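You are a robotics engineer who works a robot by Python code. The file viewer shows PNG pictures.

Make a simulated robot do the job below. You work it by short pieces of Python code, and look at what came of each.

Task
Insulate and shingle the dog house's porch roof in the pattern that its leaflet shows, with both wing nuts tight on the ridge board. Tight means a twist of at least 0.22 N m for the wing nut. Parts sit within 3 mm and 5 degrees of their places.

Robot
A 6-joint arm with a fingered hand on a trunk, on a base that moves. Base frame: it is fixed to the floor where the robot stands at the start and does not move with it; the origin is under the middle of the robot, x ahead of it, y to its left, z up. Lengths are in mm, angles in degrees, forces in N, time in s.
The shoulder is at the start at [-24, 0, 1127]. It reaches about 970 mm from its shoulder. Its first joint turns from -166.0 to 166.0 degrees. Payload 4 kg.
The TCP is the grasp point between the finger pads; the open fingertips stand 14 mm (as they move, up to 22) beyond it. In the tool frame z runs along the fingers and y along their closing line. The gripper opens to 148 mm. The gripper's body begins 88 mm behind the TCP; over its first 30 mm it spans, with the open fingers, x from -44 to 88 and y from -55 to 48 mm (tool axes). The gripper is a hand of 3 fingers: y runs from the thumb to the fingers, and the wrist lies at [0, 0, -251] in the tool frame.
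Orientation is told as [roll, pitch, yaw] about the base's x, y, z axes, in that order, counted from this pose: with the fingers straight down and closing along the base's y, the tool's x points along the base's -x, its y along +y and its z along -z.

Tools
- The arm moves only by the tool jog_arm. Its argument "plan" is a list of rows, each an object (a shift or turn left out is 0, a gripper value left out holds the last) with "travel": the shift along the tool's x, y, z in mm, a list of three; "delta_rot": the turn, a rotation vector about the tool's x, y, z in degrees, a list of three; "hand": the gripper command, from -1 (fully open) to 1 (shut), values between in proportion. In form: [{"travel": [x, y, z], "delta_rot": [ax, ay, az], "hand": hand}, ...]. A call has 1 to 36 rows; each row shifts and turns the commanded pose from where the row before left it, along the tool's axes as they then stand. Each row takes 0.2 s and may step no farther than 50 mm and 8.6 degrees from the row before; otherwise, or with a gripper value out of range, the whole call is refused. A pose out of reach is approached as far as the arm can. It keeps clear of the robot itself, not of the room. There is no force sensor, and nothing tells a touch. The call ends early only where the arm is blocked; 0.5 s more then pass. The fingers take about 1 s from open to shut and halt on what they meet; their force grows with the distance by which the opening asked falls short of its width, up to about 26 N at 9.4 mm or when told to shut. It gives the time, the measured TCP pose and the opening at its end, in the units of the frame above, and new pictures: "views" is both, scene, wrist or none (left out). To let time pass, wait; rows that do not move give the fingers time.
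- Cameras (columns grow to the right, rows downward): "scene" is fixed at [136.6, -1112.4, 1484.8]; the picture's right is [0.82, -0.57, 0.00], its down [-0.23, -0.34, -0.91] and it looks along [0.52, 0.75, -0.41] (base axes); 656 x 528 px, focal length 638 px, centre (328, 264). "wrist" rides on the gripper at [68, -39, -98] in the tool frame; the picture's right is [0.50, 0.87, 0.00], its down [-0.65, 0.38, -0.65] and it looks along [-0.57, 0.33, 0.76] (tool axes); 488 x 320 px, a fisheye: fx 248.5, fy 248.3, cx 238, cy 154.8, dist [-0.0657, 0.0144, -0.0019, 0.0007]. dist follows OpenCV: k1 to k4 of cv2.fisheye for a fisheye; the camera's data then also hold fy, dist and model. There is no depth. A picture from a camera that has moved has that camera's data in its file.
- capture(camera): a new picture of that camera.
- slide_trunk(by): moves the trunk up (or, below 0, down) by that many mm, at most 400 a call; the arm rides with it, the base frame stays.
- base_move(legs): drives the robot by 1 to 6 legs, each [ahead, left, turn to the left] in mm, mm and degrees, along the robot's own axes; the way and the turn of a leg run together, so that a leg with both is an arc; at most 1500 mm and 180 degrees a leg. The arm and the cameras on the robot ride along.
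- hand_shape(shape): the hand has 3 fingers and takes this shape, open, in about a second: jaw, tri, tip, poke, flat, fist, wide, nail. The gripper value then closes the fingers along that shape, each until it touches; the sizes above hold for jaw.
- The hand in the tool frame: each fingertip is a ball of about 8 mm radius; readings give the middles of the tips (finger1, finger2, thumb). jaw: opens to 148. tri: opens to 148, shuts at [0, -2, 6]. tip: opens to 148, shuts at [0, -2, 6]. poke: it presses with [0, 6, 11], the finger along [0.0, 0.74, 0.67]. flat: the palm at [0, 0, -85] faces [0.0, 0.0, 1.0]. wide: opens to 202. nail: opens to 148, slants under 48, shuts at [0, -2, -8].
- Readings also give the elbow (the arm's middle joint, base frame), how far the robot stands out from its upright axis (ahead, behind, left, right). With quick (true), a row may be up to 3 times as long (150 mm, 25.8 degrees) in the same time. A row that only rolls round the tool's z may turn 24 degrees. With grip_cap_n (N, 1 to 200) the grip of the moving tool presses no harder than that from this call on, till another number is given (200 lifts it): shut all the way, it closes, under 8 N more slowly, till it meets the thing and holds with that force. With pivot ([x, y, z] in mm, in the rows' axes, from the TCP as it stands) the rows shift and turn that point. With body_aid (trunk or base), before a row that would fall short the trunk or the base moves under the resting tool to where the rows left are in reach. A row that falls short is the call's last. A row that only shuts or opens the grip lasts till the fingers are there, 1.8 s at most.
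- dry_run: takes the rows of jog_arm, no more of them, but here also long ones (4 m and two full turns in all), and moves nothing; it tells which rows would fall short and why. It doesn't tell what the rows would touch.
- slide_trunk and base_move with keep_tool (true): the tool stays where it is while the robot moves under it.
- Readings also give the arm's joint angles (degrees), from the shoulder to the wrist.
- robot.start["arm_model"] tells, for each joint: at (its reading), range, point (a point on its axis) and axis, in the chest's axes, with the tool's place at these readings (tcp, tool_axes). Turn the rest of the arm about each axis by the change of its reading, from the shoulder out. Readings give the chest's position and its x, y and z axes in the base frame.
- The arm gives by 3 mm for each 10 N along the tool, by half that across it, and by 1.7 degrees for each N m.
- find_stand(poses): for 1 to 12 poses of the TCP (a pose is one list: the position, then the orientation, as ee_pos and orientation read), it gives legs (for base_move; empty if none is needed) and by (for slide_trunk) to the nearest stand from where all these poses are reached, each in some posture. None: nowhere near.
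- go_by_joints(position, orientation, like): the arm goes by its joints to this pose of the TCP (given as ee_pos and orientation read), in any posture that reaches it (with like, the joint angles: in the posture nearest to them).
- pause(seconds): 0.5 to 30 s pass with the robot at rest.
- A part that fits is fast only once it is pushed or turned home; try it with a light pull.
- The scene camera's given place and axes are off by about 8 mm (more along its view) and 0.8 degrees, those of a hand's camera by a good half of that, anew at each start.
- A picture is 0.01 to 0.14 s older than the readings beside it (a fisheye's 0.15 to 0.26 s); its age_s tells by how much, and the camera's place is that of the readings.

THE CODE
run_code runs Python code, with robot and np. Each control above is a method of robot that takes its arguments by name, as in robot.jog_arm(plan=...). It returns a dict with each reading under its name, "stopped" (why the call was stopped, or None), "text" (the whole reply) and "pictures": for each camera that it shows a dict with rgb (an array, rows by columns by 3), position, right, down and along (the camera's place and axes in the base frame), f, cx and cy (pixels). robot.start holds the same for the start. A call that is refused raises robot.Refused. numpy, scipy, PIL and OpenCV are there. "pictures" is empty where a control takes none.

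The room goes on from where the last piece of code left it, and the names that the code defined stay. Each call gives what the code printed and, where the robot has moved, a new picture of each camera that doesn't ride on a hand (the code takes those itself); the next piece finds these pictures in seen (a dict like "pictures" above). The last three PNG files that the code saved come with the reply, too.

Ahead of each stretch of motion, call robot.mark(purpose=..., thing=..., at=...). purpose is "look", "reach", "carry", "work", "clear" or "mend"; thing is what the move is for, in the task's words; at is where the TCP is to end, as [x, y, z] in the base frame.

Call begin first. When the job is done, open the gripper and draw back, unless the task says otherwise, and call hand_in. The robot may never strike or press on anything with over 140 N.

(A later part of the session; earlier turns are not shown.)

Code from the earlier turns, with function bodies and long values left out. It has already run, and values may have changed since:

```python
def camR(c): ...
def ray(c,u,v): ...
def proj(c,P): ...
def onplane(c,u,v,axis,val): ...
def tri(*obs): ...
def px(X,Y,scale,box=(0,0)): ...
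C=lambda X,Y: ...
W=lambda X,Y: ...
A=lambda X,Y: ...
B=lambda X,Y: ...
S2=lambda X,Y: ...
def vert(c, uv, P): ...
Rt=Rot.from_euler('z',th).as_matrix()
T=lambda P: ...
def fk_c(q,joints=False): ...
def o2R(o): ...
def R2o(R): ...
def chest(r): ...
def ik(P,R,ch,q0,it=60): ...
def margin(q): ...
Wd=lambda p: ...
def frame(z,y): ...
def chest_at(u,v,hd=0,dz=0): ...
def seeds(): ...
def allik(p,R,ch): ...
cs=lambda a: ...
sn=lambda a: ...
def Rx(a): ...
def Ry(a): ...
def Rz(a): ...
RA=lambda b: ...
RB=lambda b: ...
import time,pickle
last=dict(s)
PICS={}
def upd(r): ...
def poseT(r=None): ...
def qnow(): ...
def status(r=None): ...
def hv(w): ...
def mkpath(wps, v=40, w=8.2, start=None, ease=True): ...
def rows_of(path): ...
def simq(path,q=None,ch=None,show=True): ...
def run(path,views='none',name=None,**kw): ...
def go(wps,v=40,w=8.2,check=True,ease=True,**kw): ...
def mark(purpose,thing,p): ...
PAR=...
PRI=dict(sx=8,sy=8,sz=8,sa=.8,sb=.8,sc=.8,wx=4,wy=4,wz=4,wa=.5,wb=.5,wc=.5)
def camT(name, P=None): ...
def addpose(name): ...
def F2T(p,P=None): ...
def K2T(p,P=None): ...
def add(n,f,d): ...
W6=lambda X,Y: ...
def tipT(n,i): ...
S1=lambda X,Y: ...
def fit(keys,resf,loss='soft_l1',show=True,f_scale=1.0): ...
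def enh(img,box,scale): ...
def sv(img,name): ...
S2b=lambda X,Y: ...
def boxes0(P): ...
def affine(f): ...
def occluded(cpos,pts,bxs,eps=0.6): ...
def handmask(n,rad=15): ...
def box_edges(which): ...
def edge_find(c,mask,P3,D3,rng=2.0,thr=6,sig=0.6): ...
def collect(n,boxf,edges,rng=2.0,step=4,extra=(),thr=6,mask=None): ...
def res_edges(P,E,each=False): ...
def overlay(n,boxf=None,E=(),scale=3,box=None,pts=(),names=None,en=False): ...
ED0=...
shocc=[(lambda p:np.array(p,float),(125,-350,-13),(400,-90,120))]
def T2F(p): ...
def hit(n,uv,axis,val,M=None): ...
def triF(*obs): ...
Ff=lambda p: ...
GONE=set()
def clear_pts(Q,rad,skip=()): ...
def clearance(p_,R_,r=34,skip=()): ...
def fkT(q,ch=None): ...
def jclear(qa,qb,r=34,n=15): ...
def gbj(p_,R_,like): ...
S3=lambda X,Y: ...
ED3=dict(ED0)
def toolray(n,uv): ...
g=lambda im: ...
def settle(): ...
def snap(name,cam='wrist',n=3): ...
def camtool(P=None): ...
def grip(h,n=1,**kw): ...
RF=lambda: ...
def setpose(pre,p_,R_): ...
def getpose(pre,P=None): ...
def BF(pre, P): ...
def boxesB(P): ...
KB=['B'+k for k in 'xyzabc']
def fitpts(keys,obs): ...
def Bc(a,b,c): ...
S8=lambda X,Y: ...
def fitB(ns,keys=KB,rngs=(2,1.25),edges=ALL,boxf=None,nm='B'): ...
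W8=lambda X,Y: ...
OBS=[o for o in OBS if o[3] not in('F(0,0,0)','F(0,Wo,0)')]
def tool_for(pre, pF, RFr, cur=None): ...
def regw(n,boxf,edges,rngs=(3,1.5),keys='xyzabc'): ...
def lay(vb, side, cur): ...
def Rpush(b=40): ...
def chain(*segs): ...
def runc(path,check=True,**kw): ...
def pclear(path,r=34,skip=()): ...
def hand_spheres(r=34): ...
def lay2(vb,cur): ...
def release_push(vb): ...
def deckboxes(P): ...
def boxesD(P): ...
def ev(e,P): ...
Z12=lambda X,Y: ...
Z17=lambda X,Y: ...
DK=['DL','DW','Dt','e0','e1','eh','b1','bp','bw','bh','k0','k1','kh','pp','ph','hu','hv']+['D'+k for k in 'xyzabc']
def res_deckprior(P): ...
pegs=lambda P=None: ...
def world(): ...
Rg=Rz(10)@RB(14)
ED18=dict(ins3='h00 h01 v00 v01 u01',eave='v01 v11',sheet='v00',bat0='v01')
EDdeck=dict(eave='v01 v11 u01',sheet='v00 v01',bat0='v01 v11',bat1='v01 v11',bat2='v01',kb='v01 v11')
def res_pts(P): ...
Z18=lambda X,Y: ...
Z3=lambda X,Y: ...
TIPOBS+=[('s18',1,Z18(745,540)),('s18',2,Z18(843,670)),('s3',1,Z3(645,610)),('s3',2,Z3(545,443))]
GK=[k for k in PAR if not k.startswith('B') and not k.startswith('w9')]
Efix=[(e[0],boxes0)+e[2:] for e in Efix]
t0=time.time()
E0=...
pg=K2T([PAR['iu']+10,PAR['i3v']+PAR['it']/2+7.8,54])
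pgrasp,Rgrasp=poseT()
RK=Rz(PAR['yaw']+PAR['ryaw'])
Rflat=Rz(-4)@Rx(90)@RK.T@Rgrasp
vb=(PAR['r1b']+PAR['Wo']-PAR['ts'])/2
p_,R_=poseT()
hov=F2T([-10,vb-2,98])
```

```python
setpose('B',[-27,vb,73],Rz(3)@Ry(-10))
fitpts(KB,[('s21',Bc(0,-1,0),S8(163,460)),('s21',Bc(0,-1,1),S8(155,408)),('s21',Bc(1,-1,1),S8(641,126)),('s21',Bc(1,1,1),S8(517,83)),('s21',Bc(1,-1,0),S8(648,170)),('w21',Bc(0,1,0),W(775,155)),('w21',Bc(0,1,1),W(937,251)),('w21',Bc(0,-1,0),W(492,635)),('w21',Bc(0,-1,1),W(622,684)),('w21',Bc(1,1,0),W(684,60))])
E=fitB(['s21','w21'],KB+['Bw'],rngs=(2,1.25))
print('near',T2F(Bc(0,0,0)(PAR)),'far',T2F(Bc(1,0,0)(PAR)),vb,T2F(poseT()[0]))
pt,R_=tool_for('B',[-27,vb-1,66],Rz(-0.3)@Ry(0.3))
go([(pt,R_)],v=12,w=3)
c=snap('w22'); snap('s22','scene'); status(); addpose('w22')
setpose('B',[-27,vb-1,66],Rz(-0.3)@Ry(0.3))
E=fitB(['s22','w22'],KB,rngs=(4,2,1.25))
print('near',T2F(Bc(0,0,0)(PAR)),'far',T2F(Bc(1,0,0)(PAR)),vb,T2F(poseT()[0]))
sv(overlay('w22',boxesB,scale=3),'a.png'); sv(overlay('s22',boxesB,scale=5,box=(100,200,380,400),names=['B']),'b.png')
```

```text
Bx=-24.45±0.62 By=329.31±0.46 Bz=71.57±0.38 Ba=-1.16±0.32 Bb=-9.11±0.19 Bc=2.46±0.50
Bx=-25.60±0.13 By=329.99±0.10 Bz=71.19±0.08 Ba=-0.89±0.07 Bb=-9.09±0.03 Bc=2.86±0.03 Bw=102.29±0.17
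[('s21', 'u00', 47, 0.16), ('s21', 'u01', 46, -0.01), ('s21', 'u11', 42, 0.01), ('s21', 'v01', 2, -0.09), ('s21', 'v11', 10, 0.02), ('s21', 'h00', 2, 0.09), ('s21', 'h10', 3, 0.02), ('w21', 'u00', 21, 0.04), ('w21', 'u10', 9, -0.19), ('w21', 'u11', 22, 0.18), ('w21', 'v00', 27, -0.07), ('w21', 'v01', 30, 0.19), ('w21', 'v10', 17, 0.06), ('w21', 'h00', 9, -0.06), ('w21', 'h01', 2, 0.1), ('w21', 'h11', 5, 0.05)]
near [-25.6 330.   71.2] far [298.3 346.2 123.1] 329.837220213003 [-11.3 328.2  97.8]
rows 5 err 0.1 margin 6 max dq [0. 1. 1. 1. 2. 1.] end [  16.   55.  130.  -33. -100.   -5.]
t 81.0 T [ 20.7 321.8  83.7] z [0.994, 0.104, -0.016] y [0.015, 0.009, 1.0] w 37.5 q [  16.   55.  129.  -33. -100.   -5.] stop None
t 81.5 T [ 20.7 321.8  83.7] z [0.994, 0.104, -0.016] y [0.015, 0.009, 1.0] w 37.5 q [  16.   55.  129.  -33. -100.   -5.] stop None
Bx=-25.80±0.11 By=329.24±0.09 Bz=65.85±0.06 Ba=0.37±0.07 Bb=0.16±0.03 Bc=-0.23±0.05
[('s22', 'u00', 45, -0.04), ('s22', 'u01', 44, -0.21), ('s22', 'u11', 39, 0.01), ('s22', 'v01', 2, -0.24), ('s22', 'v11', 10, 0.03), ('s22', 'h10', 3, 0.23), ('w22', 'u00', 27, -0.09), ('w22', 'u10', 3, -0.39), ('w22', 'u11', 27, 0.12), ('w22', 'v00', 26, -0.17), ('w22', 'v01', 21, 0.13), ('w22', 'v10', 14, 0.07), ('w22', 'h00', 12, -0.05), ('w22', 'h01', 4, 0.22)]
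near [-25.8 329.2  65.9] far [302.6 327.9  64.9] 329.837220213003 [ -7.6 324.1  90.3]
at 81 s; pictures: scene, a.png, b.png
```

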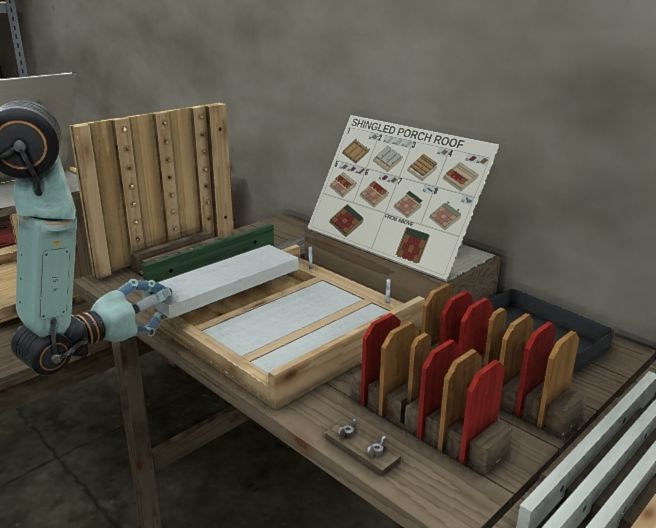

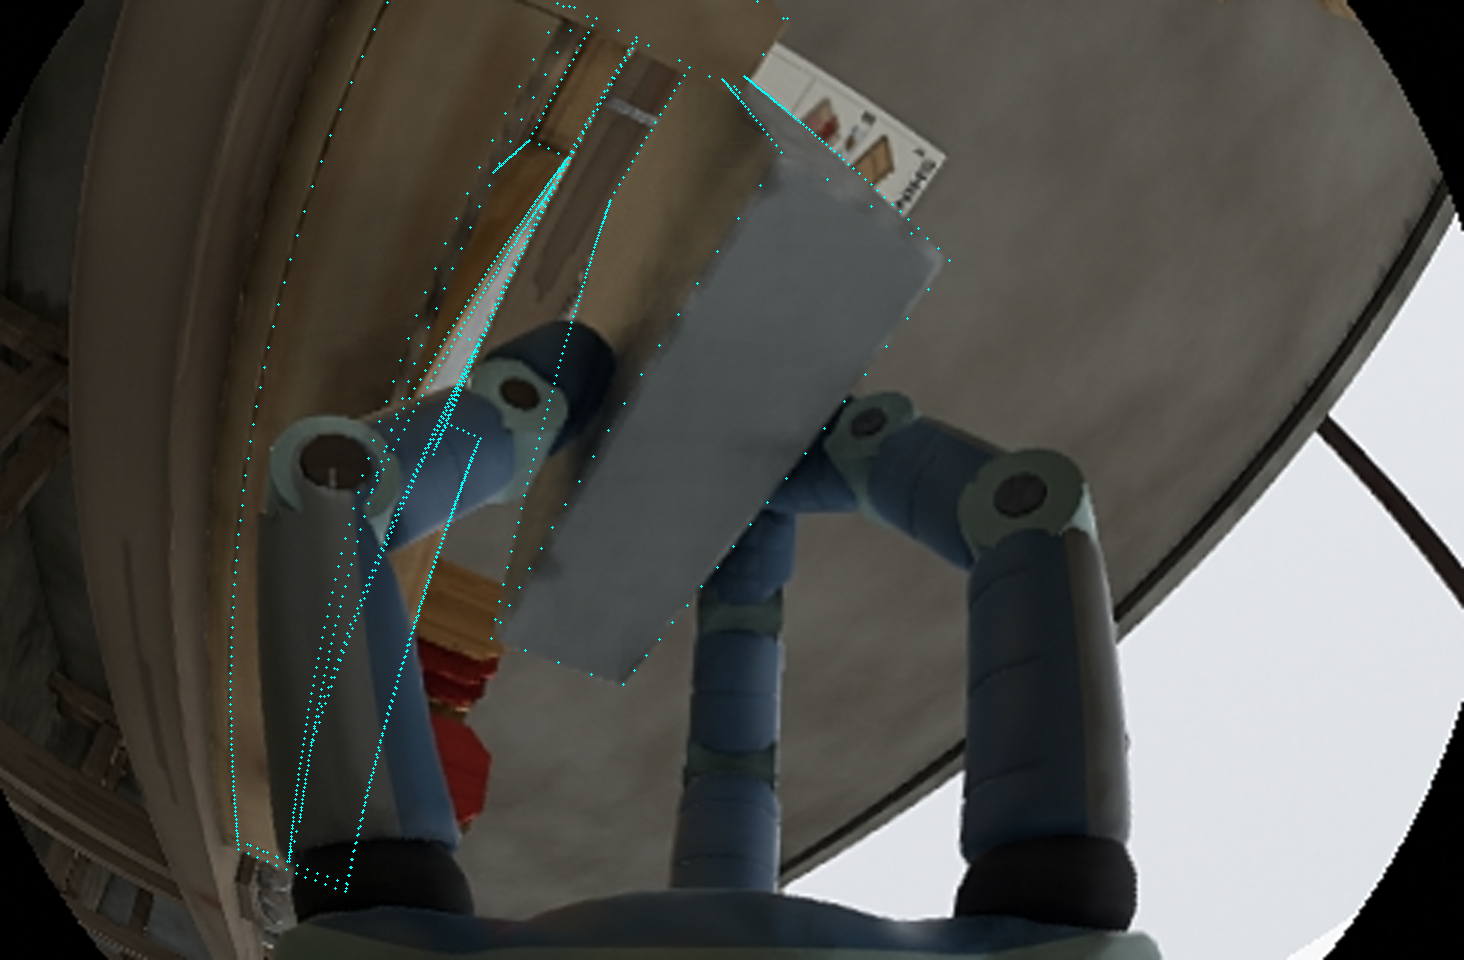

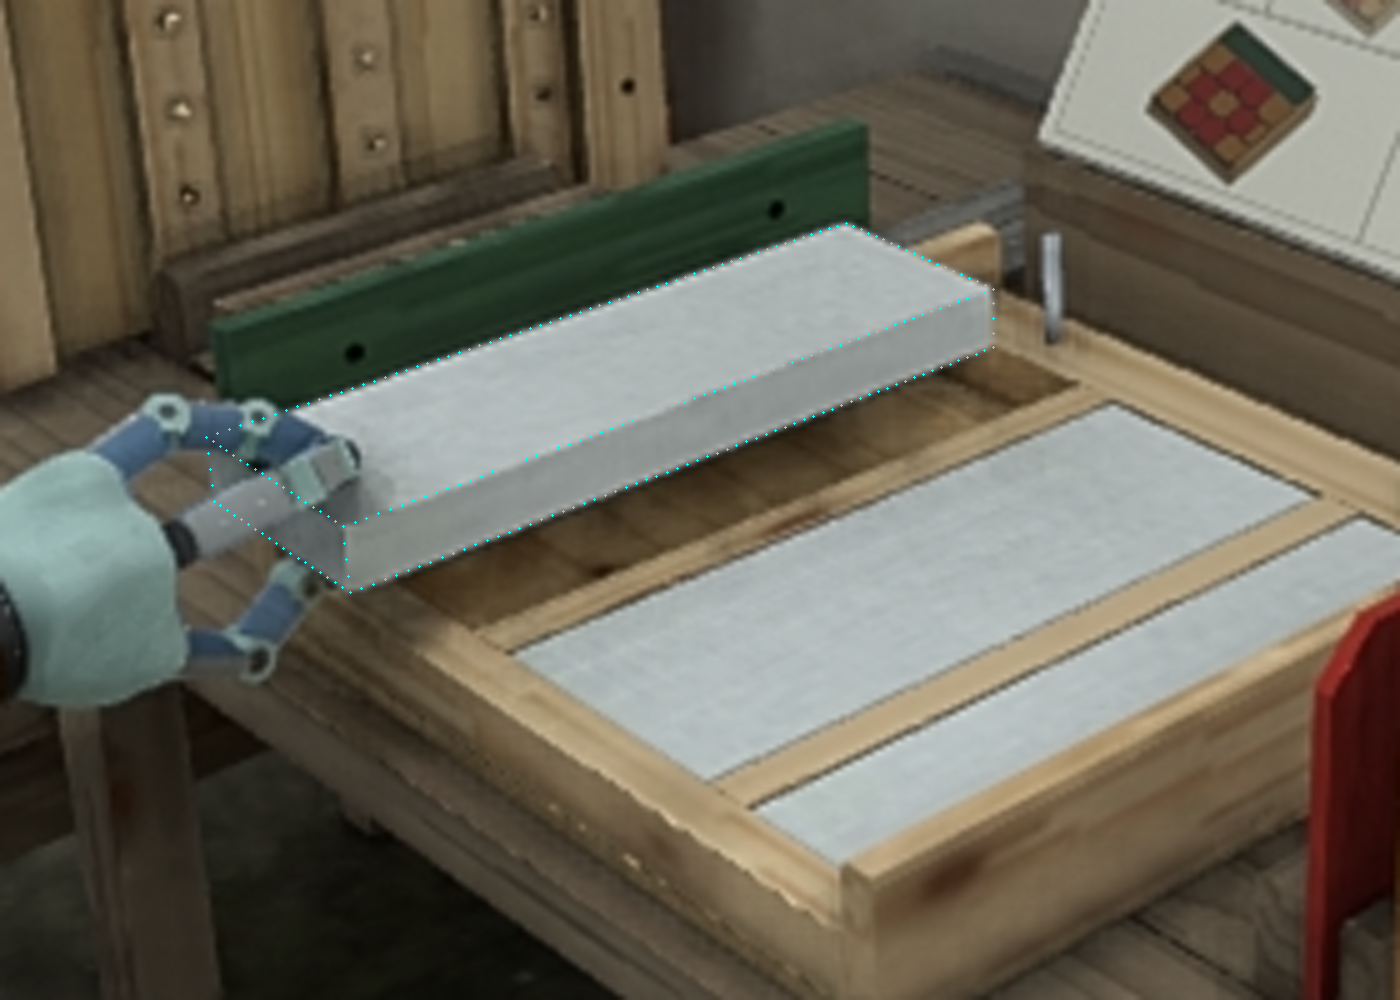

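```python
cur=poseT(); side=1
L=[([-37,vb-1.0,47],Rz(-0.45)@Ry(1.8)),([-37,vb+0.3,45],Rz(0.5)@Ry(1.8)),([-37,vb+0.3,39],Rz(0.4)@Ry(5.5)),([-37,vb,35],Rz(0.1)@Ry(6.4))]
go([tool_for('B',p_,R_,cur) for p_,R_ in L],v=8,w=1.0)
snap('s23','scene'); setpose('B',[-37,vb,35.5],Ry(6.4))
sv(overlay('s23',boxesB,scale=5,box=(100,200,380,400),names=['B']),'b.png')
```

```text
rows 10 err 0.1 margin 15 max dq [0. 1. 0. 1. 1. 1.] end [ 17.  56. 130. -33. -95.  -5.]
t 83.7 T [ 10.9 323.3  51.9] z [0.986, 0.106, -0.125] y [0.125, 0.012, 0.992] w 37.5 q [ 17.  56. 130. -33. -95.  -5.] stop None
at 84 s; pictures: scene, b.png
```

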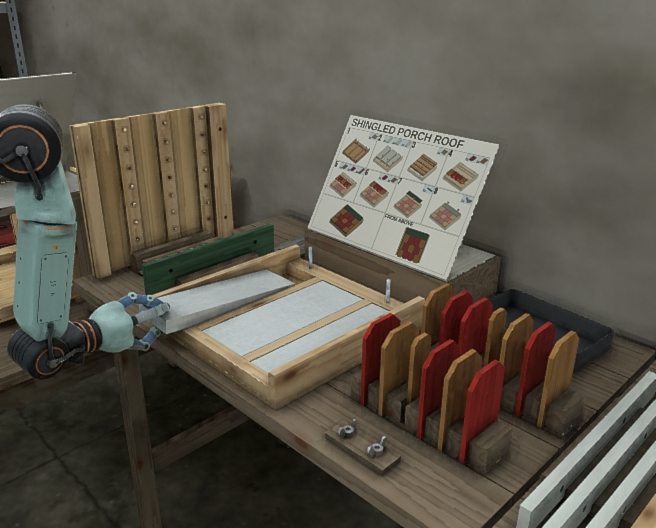

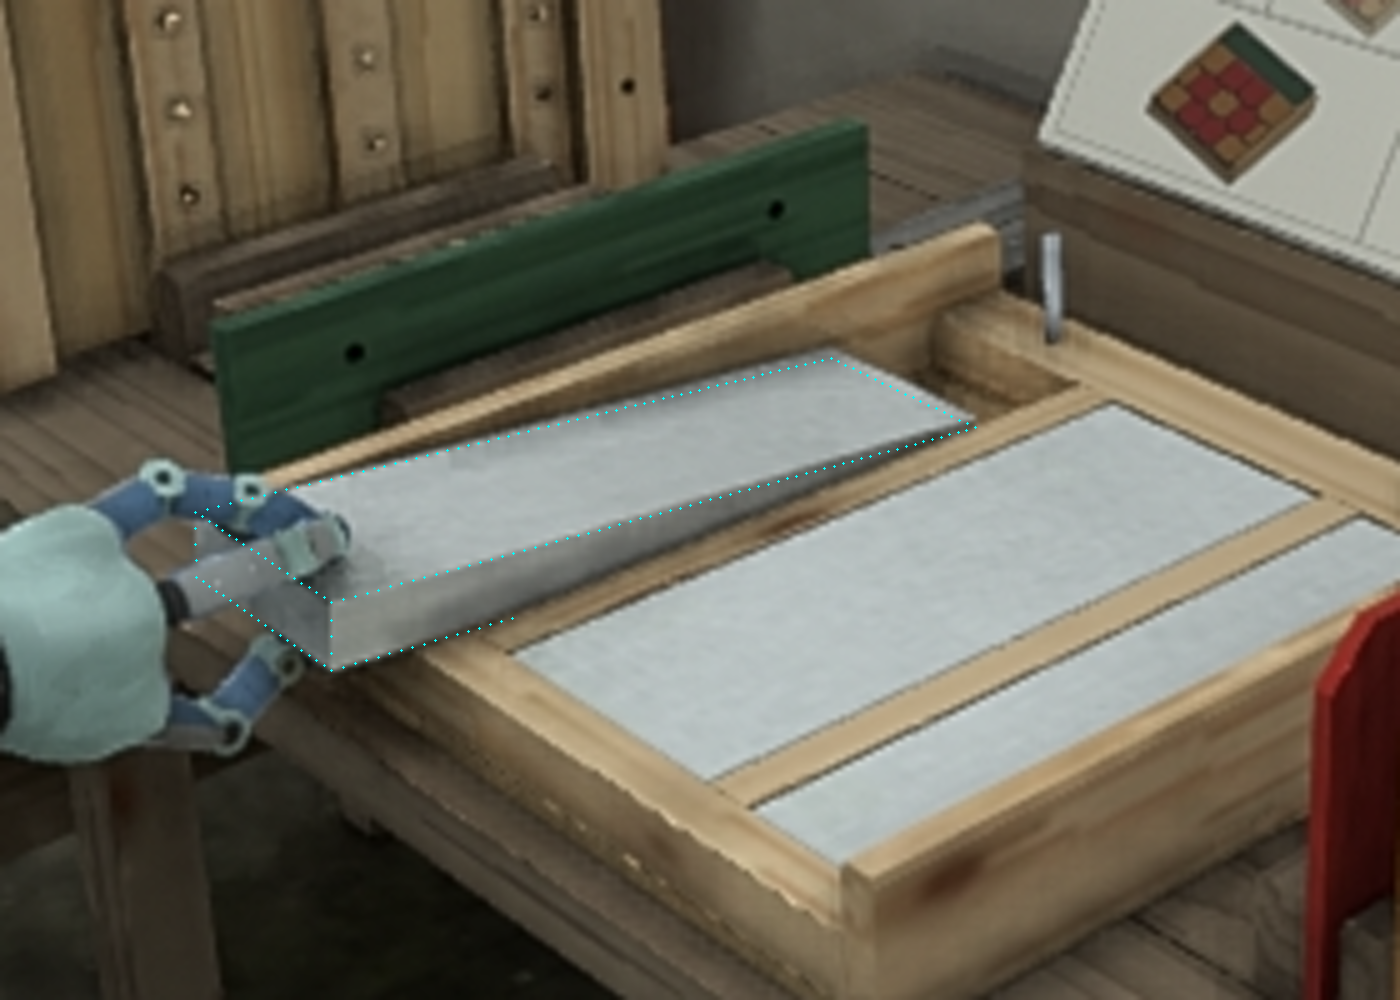

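```python
p_,R_=poseT()
pth=chain(([(p_+[-42,0,1],R_,hv(56))],17,8),([(F2T([-67,vb,58]),Rpush(26),hv(20)),(F2T([-61,vb,57]),Rpush(),1.0)],20,6),([(F2T([6,vb,55.5]),Rpush())],9,8),([(F2T([16,vb,55.5]),Rpush())],2,8))
Q,e=simq(pth); assert e<3 and min(margin(q) for q in Q)>1
mark('clear','insulation board',p_+[-42,0,0])
grip(hv(56))
mark('work','insulation board',F2T([16,vb,55.5]))
runc(chain(([(p_+[-42,0,1],R_,hv(56))],17,8),([(F2T([-67,vb,58]),Rpush(26),hv(20)),(F2T([-61,vb,57]),Rpush(),1.0)],20,6),([(F2T([6,vb,55.5]),Rpush())],9,8),([(F2T([16,vb,55.5]),Rpush())],2,8)))
snap('s24','scene'); setpose('B',[26,vb,-1.3],np.eye(3)); sv(overlay('s24',boxesB,scale=5,box=(100,200,380,400),names=['B']),'b.png')
```

```text
rows 22 err 0.1 margin 4 max dq [ 2.  4.  3.  5. 11.  2.] end [  7.  35. 127. -20. -40.   6.]
t 85.5 T [ 11.6 324.4  49.9] z [0.987, 0.103, -0.125] y [0.124, 0.015, 0.992] w 56.9 q [ 17.  56. 130. -33. -95.  -5.] stop None
[[30.2, 17.9, 5.6], [-29.8, 17.6, 5.9], [0.1, -35.9, 5.1]]
rows 22 err 0.1 margin 4 max dq [ 2.  4.  3.  5. 11.  2.] end [  7.  35. 127. -20. -40.   6.]
t 90.3 T [ 43.4 327.9  50.3] z [0.763, -0.002, -0.647] y [0.647, -0.011, 0.763] w 0.1 q [  7.  35. 127. -22. -40.   7.] stop None
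at 91 s; pictures: scene, b.png
```

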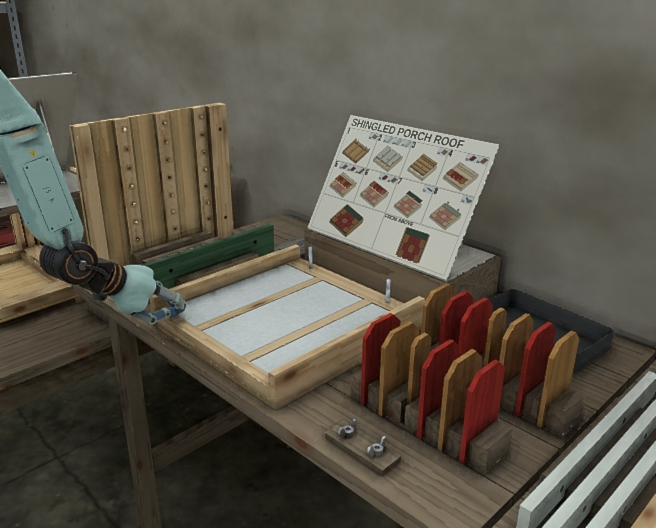

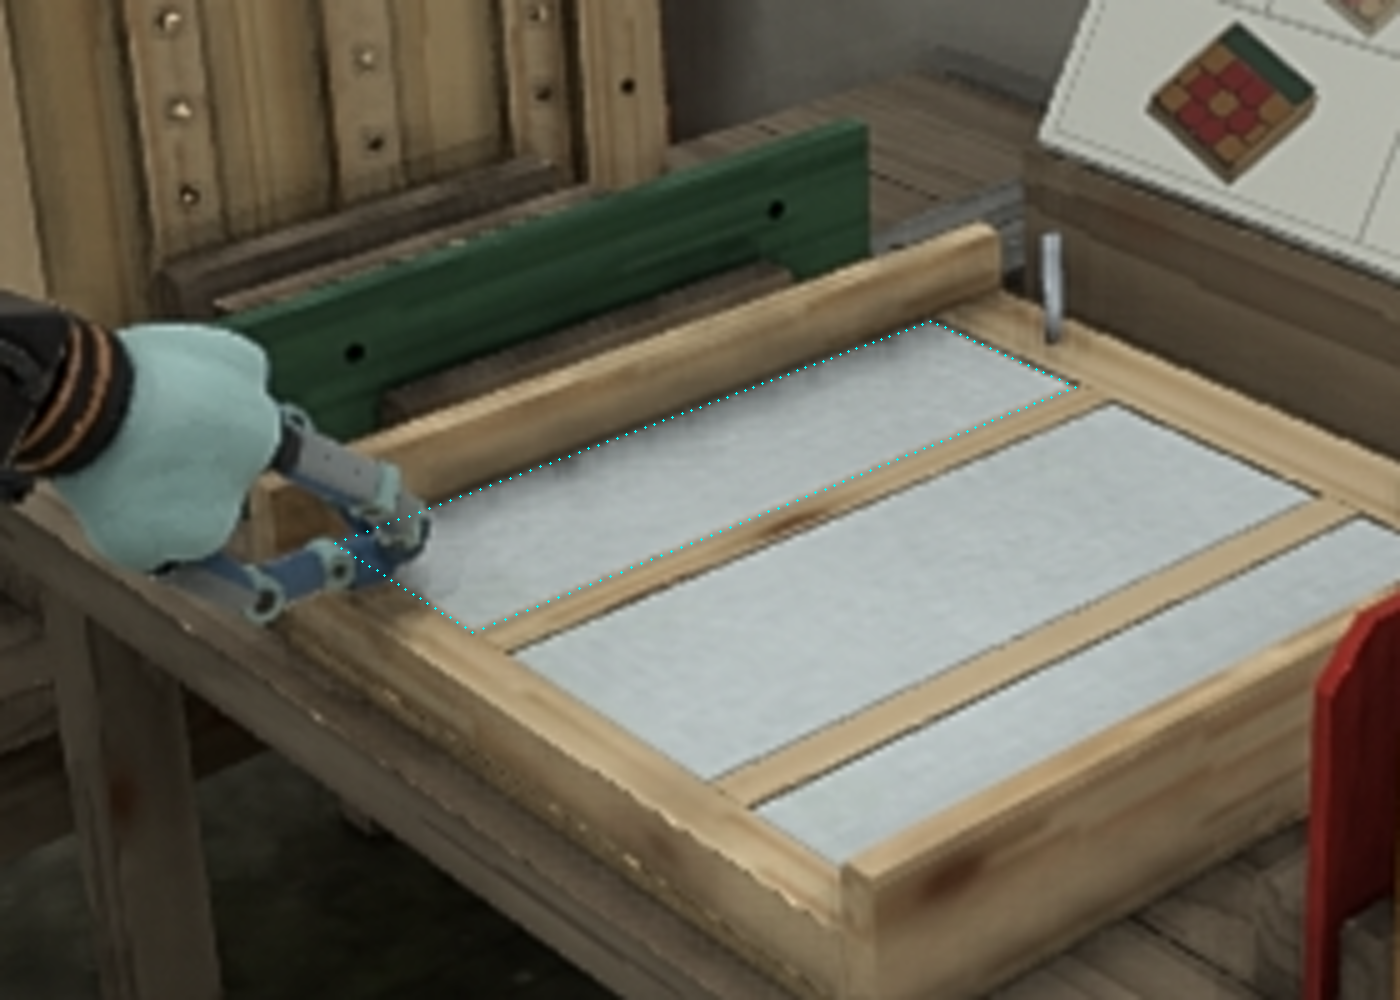

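```python
Df=lambda q:BF('D',PAR)(q)
RDk=lambda:RF()@getpose('D')[1]
bc=PAR['b1']+PAR['bp']
Rdg=RDk()@frame([0,0,-1],[1,0,0]); pdg=Df([bc+8.9,PAR['DW']/2,PAR['Dt']+14]); print(pdg,Rdg)
def base_T():
    x,y,h=last['robot x, y, heading']; return T([x,y,835])[:2],h-10
print(base_T())
stand=(-362,335); ch1=chest_at(*stand)
pre=pdg+[0,-90,5]
qs=[q for q in allik(pre,Rdg,ch1) if q[4]>0]; print(qs); qt=qs[0]
print([q.round() for q in allik(pdg,Rdg,ch1)],[q.round() for q in allik(F2T([228,199,110]),RF()@frame([0,0,-1],[1,0,0]),ch1)])
print('before drive',fkT(qt)[0])
b0,h0=base_T()
for t in np.linspace(0,1,5):
    b=b0*(1-t)+np.array(stand)*t; p_,R_=fkT(qt,chest_at(*b,hd=h0*(1-t))); print(p_,clearance(p_,R_,45))
for up in(90,130,170):
    pa=F2T([20,vb,55+up]); qa,e=ik(Wd(pa),Rt@Rpush(48),chest(last),qnow()); print(up,qa.round(),jclear(qa,qt,45,25),[fkT(qa*(1-t)+qt*t)[0].round() for t in(.25,.5,.75)])
```

```text
[273.  671.  174.3] [[ 0.  1. -0.]
 [-0.  0.  1.]
 [ 1. -0.  0.]]
(array([-489.4,  439. ]), -10.1)
[array([  0.5,  64.4,  58.2,  89.8,  90.6, -40. ])]
[array([ -7.,  66.,  56.,  94.,  84., -39.]), array([ -7.,  66.,  56., -86., -84., 141.])] [array([ 13.,  47.,  62.,   2.,  63., -13.])]
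before drive [178.6 571.  179.3]
[178.9 569.9 179.3] (44.0, 'ridge', 27)
[204.3 573.2 179.3] (43.8, 'ridge', 27)
[228.4 576.2 179.3] (43.7, 'ridge', 27)
[251.3 578.8 179.3] (43.7, 'ridge', 27)
[272.9 581.  179.3] (43.7, 'ridge', 27)
90 [  6.  20. 124. -43. -16.  31.] (-10.2, 'ridge', 17) [array([ 58., 282.,  69.]), array([ 66., 366.,  21.]), array([120., 502.,  57.])]
130 [  6.  15. 123. -62. -12.  51.] (-9.8, 'ridge', 19) [array([ 66., 264., 111.]), array([ 62., 343.,  43.]), array([111., 493.,  62.])]
170 [  6.  10. 121. -93. -11.  82.] (-10.0, 'ridge', 18) [array([ 86., 235., 165.]), array([ 63., 300.,  68.]), array([ 98., 475.,  60.])]
at 91 s; pictures: none, as the robot has not moved
```

```python
res=[]
for pa in([40,380,200],[80,400,220],[60,420,260],[100,430,240]):
  for b,yw in((20,15),(10,25),(25,25),(5,10)):
    Ra=Rz(yw)@Rpush(b); pth=mkpath([(np.array(pa,float),Ra)],v=45); Q,e=simq(pth,show=False); qa=Q[-1]
    tr=np.array([fkT(qa*(1-t)+qt*t)[0] for t in np.linspace(0,1,11)])
    print(pa,b,yw,qa.round(),jclear(qa,qt,45,21),round(np.linalg.norm(np.diff(tr,axis=0),axis=1).sum()),tr[5])
```

```text
[40, 380, 200] 20 15 [ 11.  20. 136. -40. -57.  12.] (-10.5, 'sideL', 16) 660 [ 84.6 306.   -0.5]
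[40, 380, 200] 10 25 [ 17.  29. 131. -53. -74.  12.] (-10.8, 'sideL', 15) 774 [ 94.7 246.9 -25.2]
[40, 380, 200] 25 25 [ 15.  20. 130. -61. -53.  24.] (-10.2, 'ridge', 17) 701 [ 90.2 270.6  13.5]
[40, 380, 200] 5 10 [  9.  30. 138. -28. -82.   3.] (-22.0, 'sideL', 46) 732 [ 88.7 295.3 -45.5]
[80, 400, 220] 20 15 [  6.  20. 130. -37. -51.  15.] (-10.5, 'sideL', 16) 614 [106.9 337.6  16.3]
[80, 400, 220] 10 25 [ 12.  27. 126. -50. -68.  15.] (-10.2, 'railF', 31) 734 [119.  276.8  -7.8]
[80, 400, 220] 25 25 [ 10.  20. 124. -60. -47.  29.] (-10.2, 'ridge', 17) 667 [112.2 297.6  27.8]
[80, 400, 220] 5 10 [  3.  28. 133. -23. -75.   5.] (-16.2, 'sideL', 41) 681 [114.  328.8 -24.8]
[60, 420, 260] 20 15 [  3.  11. 134. -37. -47.  18.] (-10.0, 'ridge', 18) 590 [104.5 355.7  48.4]
[60, 420, 260] 10 25 [ 10.  19. 131. -49. -66.  18.] (-10.5, 'sideL', 16) 722 [116.3 290.2  21.6]
[60, 420, 260] 25 25 [  8.  12. 127. -61. -44.  33.] (-9.8, 'ridge', 33) 658 [110.  309.1  58.4]
[60, 420, 260] 5 10 [  1.  20. 138. -21. -71.   5.] (-10.8, 'sideL', 15) 656 [112.3 349.2   5.7]
[100, 430, 240] 20 15 [  0.  18. 127. -33. -46.  16.] (-10.2, 'ridge', 17) 570 [118.9 373.1  31.9]
[100, 430, 240] 10 25 [  7.  25. 125. -46. -64.  17.] (-10.8, 'sideL', 15) 697 [131.8 309.6   7. ]
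[100, 430, 240] 25 25 [  5.  18. 121. -58. -43.  31.] (-10.0, 'ridge', 32) 634 [123.1 328.6  41.1]
[100, 430, 240] 5 10 [ -2.  26. 131. -18. -70.   5.] (-10.8, 'ridge', 29) 637 [128.4 365.1  -7.6]
at 91 s; pictures: none, as the robot has not moved
```

```python
qa=np.array([6,15,121,-15,-14,5.]); qb=np.array([3,16,96,38,36,-18.])
pa,Ra=fkT(qa); pb,Rb=fkT(qb); pe,Re=fkT(qt)
p1=mkpath([(pa,Ra,hv(30))],v=40); simq(p1); print(pa,pb,pclear(p1[2:]),jclear(qa,qb,25))
p2=mkpath([(pe,Re,hv(70))],v=42,start=(pb,Rb)); Q,e=simq(p2,q=qb); print(pclear(p2))
assert jclear(qa,qb,25)[0]>30 and pclear(p2)[0]>30 and e<3
mark('reach','deck',pdg)
run(p1); gbj(pb,Rb,qb); go([(pe,Re,hv(70))],v=42)
b0,h0=base_T(); d=np.array(stand)-b0; dth=-h0
# an arc: the chord lies along the mean heading
dl=(Rz(-(h0+dth/2))@np.r_[d,0])[:2]; print(dl,dth)
r=upd(robot.base_move(legs=[[float(dl[0]),float(dl[1]),float(dth)]])); status(r); print(base_T(),r['stands out'])
c=snap('w25'); snap('s25','scene'); addpose('w25'); status()
sv(overlay('w25',boxesD,names=['eave','sheet','bat0','bat1','bat2','kb','ridge'],pts=pegs()),'a.png')
```

```text
rows 6 err 0.0 margin 20 max dq [0. 5. 2. 2. 5. 1.] end [  6.  15. 121. -15. -14.   5.]
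[ 76.9 290.7 207.7] [117.4 391.8 281.7] (52.9, 'railF', 36) (150.9, 'sideL', 36)
rows 10 err 0.1 margin 24 max dq [2. 7. 8. 9. 6. 7.] end [  0.  64.  58.  90.  91. -40.]
(43.9, 'ridge', 27)
t 92.4 T [ 76.6 290.1 207.5] z [0.752, -0.162, -0.639] y [0.648, -0.002, 0.762] w 29.2 q [  6.  15. 121. -14. -14.   4.] stop None
t 94.0 T [117.9 391.8 283.5] z [0.543, 0.243, -0.804] y [0.806, -0.418, 0.418] w 29.6 q [  3.  16.  96.  38.  36. -18.] stop None
rows 10 err 0.1 margin 24 max dq [2. 7. 8. 9. 6. 7.] end [  0.  64.  58.  90.  91. -40.]
t 96.4 T [178.1 571.3 179.2] z [0.167, 0.986, -0.001] y [0.986, -0.167, -0.001] w 69.4 q [  0.  65.  58.  90.  90. -40.] stop None
[136.  -92.4] 10.1
t 98.2 T [269.9 579.4 178.5] z [-0.002, 1.0, -0.001] y [1.0, 0.002, -0.001] w 69.4 q [  0.  65.  58.  90.  90. -40.] stop None
(array([-366. ,  335.2]), -0.09999999999999964) [689.0, 277.0, 357.0, 260.0]
t 98.8 T [269.8 579.4 178.6] z [-0.0, 1.0, -0.003] y [1.0, -0.0, -0.002] w 69.4 q [  0.  65.  58.  90.  90. -40.] stop None
at 99 s; pictures: scene, a.png
```

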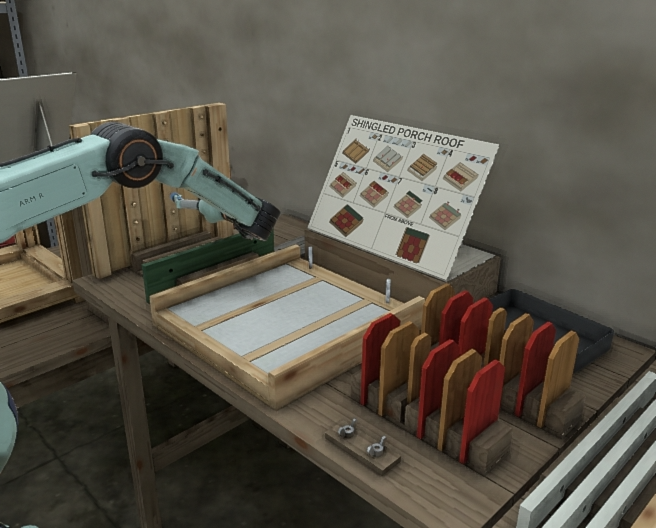

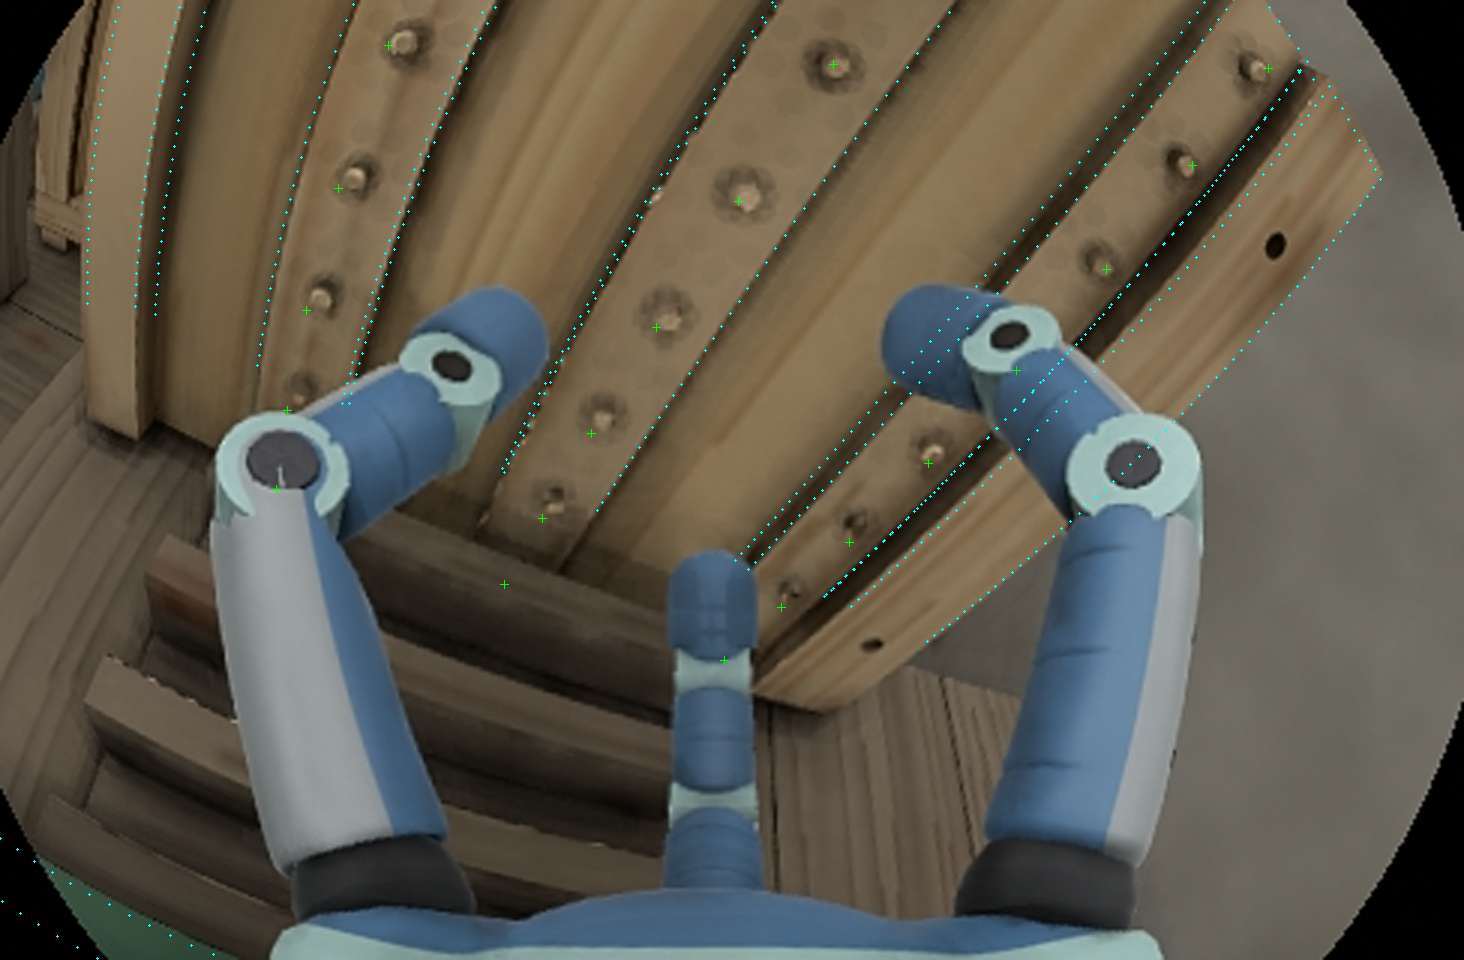

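```python
go([(pdg+[0,-30,0],Rdg)],v=20)
c=snap('w26'); addpose('w26'); status()
for n in('w25','w26'):
    for x in 'xyz': PRI[n+'_'+x]=.8
add('w25',W,{**{f'D(b1,DW/2+{j-3.5}*pp,ph)':xy for j,xy in zip((4,3,2,1),[(403,42),(353,179),(319,299),(300,395)])},
 **{f'D(b1+bp,DW/2+{j-3.5}*pp,ph)':xy for j,xy in zip((5,4,3,2,1),[(835,66),(749,198),(667,319),(603,419),(553,504)])},
 **{f'D(b1+2*bp,DW/2+{j-3.5}*pp,ph)':xy for j,xy in zip((7,6,5,3,2,1),[(1259,68),(1186,166),(1101,266),(932,455),(854,525),(790,596)])},
 'D(hu,DW/2+hv,kh)':(1275,245),'D(hu,DW/2-hv,kh)':(872,645),'D(e1,0,eh)':(137,441),'D(e0,0,eh)':(88,417),'D(k1,0,kh)':(820,712),'D(k0,0,kh)':(755,695),'D(k1,DW,kh)':(1382,176),'D(k0,DW,kh)':(1329,77)})
def res_sel(P,obs):
    cams={n:camT(n,P) for n in {o[0] for o in obs}}; Mf=BF('D',P); env={'F':lambda *a:F2T(a,P),'K':lambda *a:K2T(a,P),'D':lambda *a:Mf(a)}
    r=[]
    for n in cams:
        oo=[o for o in obs if o[0]==n]; r.append(((proj(cams[n],[eval(o[1],env,P) for o in oo])-np.array([o[2] for o in oo]))/0.5).ravel())
    return np.concatenate(r)
DO=[o for o in OBS if o[3].startswith('D(')]
ED_=[e for e in E0 if e[2] in('eave','sheet','bat0','bat1','bat2','kb')]; ED_=[(e[0],deckboxes)+e[2:] for e in ED_]
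t0=time.time(); fit(DK+['w25_'+x for x in 'xyzabc'],lambda P:np.r_[res_sel(P,DO),res_edges(P,ED_),res_deckprior(P)]); print(time.time()-t0,{x:round(PAR['w25_'+x],2) for x in 'xyzabc'})
sv(overlay('w25',deckboxes,pts=pegs()),'a.png'); sv(overlay('w26',deckboxes,pts=pegs()),'b.png')
```

```text
rows 5 err 0.2 margin 25 max dq [1. 1. 1. 1. 1. 0.] end [ -5.  66.  55.  92.  86. -39.]
t 100.1 T [272.5 641.  173.6] z [-0.0, 1.0, -0.001] y [1.0, -0.0, -0.001] w 69.4 q [ -5.  66.  55.  92.  86. -39.] stop None
t 100.6 T [272.5 641.1 173.8] z [-0.0, 1.0, -0.001] y [1.0, -0.0, -0.001] w 69.4 q [ -5.  66.  55.  92.  86. -39.] stop None
DL=398.26±1.60 DW=360.72±0.68 Dt=8.90±0.14 e0=4.83±0.35 e1=33.55±0.33 eh=25.08±0.37 b1=114.94±0.46 bp=105.11±0.32 bw=36.57±0.52 bh=19.63±0.60 k0=348.26±1.35 k1=398.26±1.25 kh=29.89±1.54 pp=45.17±0.14 ph=25.57±0.95 hu=375.70±1.05 hv=120.81±0.69 Dx=11.27±0.38 Dy=696.18±0.45 Dz=1.53±0.57 Da=90.12±0.07 Db=0.13±0.08 Dc=0.96±0.20
2.1733696460723877 {'x': -0.45, 'y': -1.78, 'z': -0.33, 'a': 0.06, 'b': 0.05, 'c': -0.07}
at 101 s; pictures: scene, a.png, b.png
```

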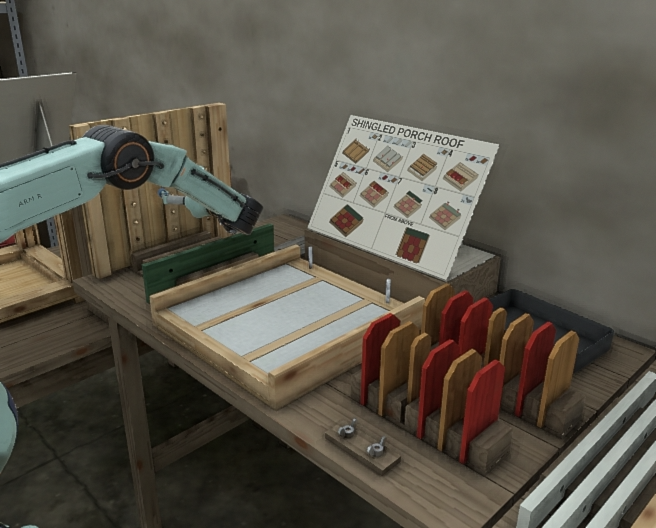

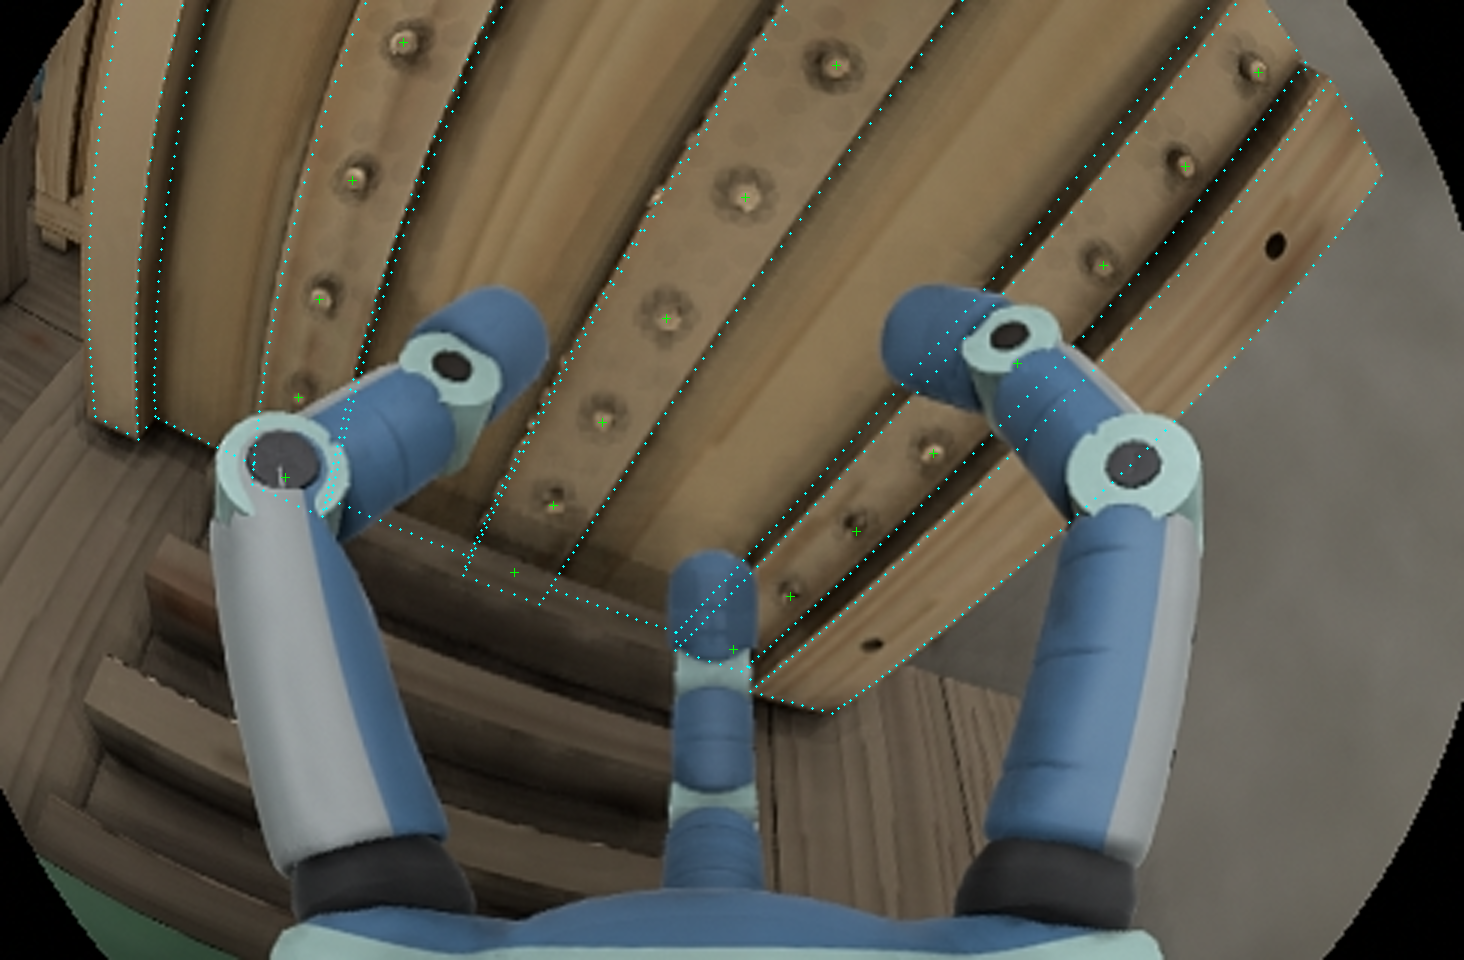

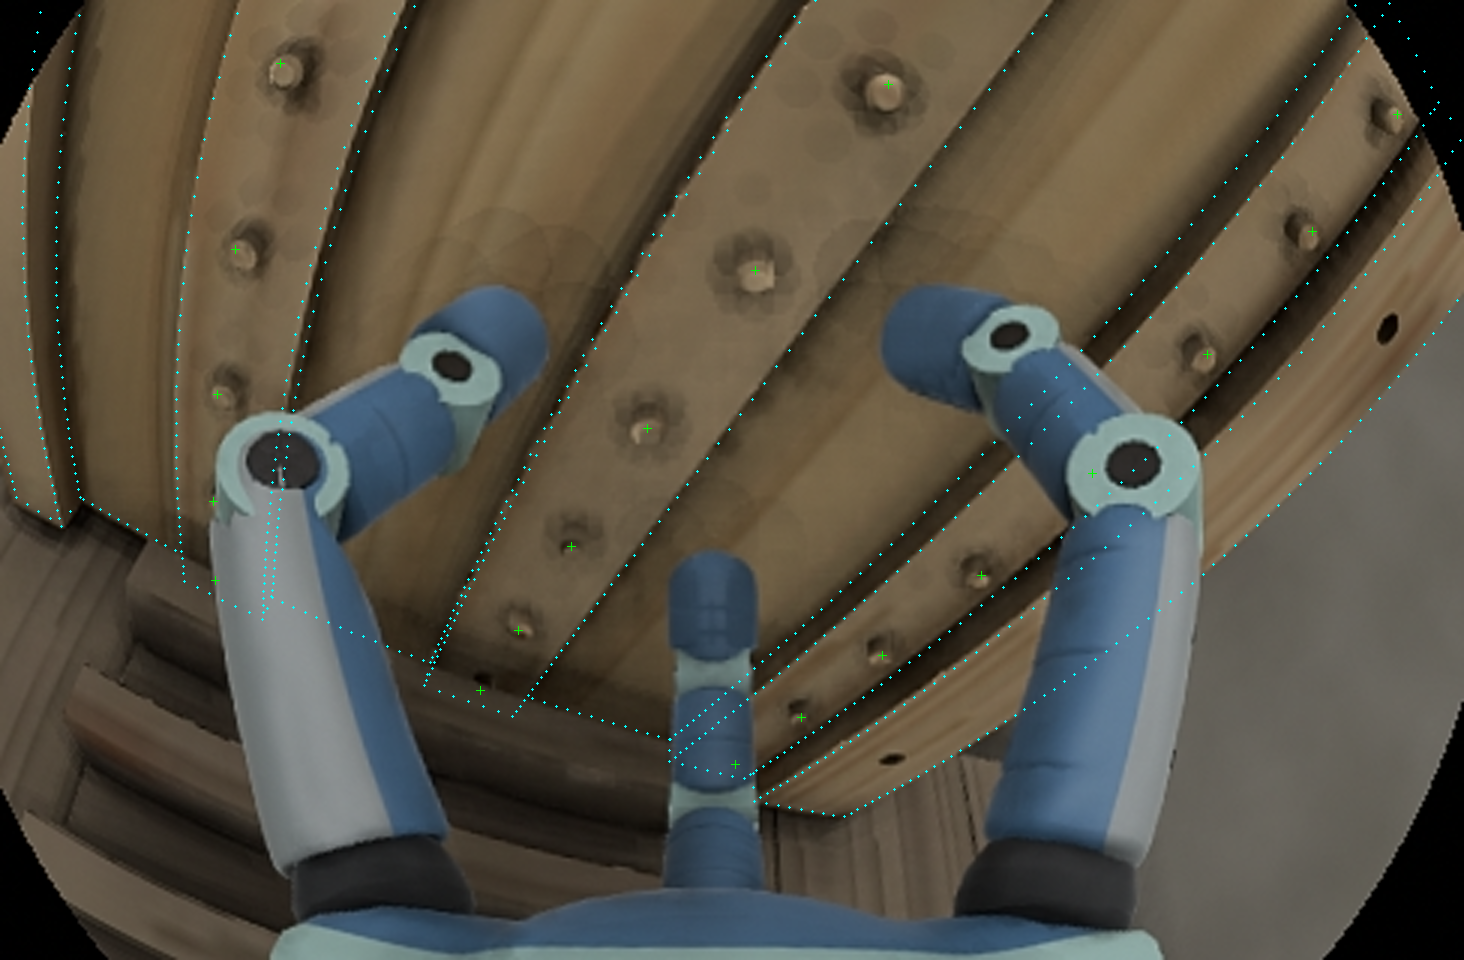

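```python
PAR.update(bs=2.0,es=0.0); PRI['es']=3
def tilted(f,c,h,ang):
    R_=Ry(ang); o=np.array([c,0,h]); return lambda q:f(o+np.array(q,float)@R_.T)
def deckboxes(P):
    f=BF('D',P); g=P; b={'sheet':(f,(0,0,0),(g['DL'],g['DW'],g['Dt'])),'kb':(f,(g['k0'],0,g['Dt']),(g['k1'],g['DW'],g['kh']))}
    ew=(g['e1']-g['e0'])/2; b['eave']=(tilted(f,g['e0']+ew,g['eh'],g['es']),(-ew,0,-18),(ew,g['DW'],0))
    for i in range(3): b['bat%d'%i]=(tilted(f,g['b1']+i*g['bp'],g['bh'],g['bs']),(-g['bw']/2,0,-14),(g['bw']/2,g['DW'],0))
    return b
add('w26',W,{**{f'D(b1,DW/2+{j-3.5}*pp,ph)':xy for j,xy in zip((4,3,2),[(284,75),(243,256),(224,398)])},
 **{f'D(b1+bp,DW/2+{j-3.5}*pp,ph)':xy for j,xy in zip((5,4,3,2,1),[(886,92),(757,277),(645,432),(571,545),(520,629)])},
 **{f'D(b1+2*bp,DW/2+{j-3.5}*pp,ph)':xy for j,xy in zip((7,6,5,3,2,1),[(1392,122),(1307,238),(1205,360),(980,576),(880,657),(798,718)])},
 'D(hu,DW/2+hv,kh)':(1387,329),'D(hu,DW/2-hv,kh)':(892,760),'D(e1,0,eh)':(63,528),'D(k1,0,kh)':(838,817),'D(k0,0,kh)':(760,802)})
DO=[o for o in OBS if o[3].startswith('D(') and not('bw' in o[3] and o[0]=='s0')]
KD=DK+['bs','es']+[n+'_'+x for n in('w25','w26') for x in 'xyzabc']
def res_deckprior(P): return np.array([(P['DL']-P['k1'])/.3,(P['Da']-90)/1.,P['Db']/.3])
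fit(KD,lambda P:np.r_[res_sel(P,DO),res_deckprior(P),(P['bs']-3)/1,(P['bh']-19)/1],show=False)
EDD=dict(eave='v01 v11',bat0='v01 v11',bat1='v01 v11',bat2='v01 v11',kb='v01 v11 u11')
for rng in(3,1.5):
    ED_=sum([collect(n,deckboxes,EDD,rng,thr=4) for n in('w25','w26')],[])+collect('w12',deckboxes,dict(eave='v01 v11',sheet='v00 v01',bat0='v01'),1.5,thr=4)+collect('w18',deckboxes,dict(eave='v01',sheet='v00',bat0='v01'),1.5,thr=4)
    fit(KD,lambda P:np.r_[res_sel(P,DO),res_edges(P,ED_),res_deckprior(P)],show=rng<2)
print([(e[0],e[2],e[6],len(d),round(float(d.mean()),2)) for e,d in zip(ED_,res_edges(PAR,ED_,True))])
print({k:round(PAR[k],2) for k in KD if '_' in k})
sv(overlay('w26',deckboxes,pts=pegs(),en=True,scale=6,box=(30,0,290,150)),'a.png'); sv(overlay('w26',deckboxes,pts=pegs(),en=True,scale=6,box=(240,0,488,290))[::1],'b.png')
```

```text
DL=401.03±0.75 DW=361.81±0.61 Dt=8.86±0.14 e0=3.58±0.34 e1=35.52±0.34 eh=24.75±0.36 b1=116.47±0.36 bp=105.22±0.17 bw=37.95±0.09 bh=17.24±0.40 k0=349.13±0.58 k1=401.03±0.68 kh=27.53±0.57 pp=44.93±0.11 ph=24.23±0.45 hu=378.12±0.71 hv=120.23±0.42 Dx=11.40±0.36 Dy=696.15±0.43 Dz=0.99±0.54 Da=90.13±0.07 Db=0.05±0.07 Dc=0.72±0.10 bs=4.37±0.20 es=4.08±0.29
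[('w25', 'eave', 'v01', 34, -0.06), ('w25', 'eave', 'v11', 43, 0.01), ('w25', 'bat0', 'v01', 43, -0.0), ('w25', 'bat0', 'v11', 33, 0.0), ('w25', 'bat1', 'v01', 34, 0.17), ('w25', 'bat1', 'v11', 56, 0.11), ('w25', 'bat2', 'v01', 44, 0.06), ('w25', 'bat2', 'v11', 50, -0.04), ('w25', 'kb', 'v01', 52, 0.04), ('w25', 'kb', 'v11', 41, -0.04), ('w25', 'kb', 'u11', 9, 0.02), ('w26', 'eave', 'v11', 44, -0.03), ('w26', 'bat0', 'v01', 55, 0.07), ('w26', 'bat0', 'v11', 36, 0.04), ('w26', 'bat1', 'v01', 28, 0.05), ('w26', 'bat1', 'v11', 71, 0.11), ('w26', 'bat2', 'v01', 50, -0.02), ('w26', 'bat2', 'v11', 50, -0.07), ('w26', 'kb', 'v01', 47, 0.05), ('w26', 'kb', 'v11', 39, 0.06), ('w12', 'eave', 'v01', 27, 0.77), ('w12', 'eave', 'v11', 38, 0.02), ('w12', 'sheet', 'v00', 46, 0.03), ('w12', 'sheet', 'v01', 50, 0.03), ('w12', 'bat0', 'v01', 12, -0.35), ('w18', 'eave', 'v01', 9, -0.33), ('w18', 'sheet', 'v00', 14, -0.02), ('w18', 'bat0', 'v01', 45, 0.02)]
{'w25_x': 2.52, 'w25_y': -1.17, 'w25_z': -0.01, 'w25_a': 0.12, 'w25_b': 0.06, 'w25_c': 0.09, 'w26_x': 1.59, 'w26_y': -0.14, 'w26_z': 1.96, 'w26_a': 0.06, 'w26_b': -0.08, 'w26_c': -0.01}
at 101 s; pictures: a.png, b.png
```

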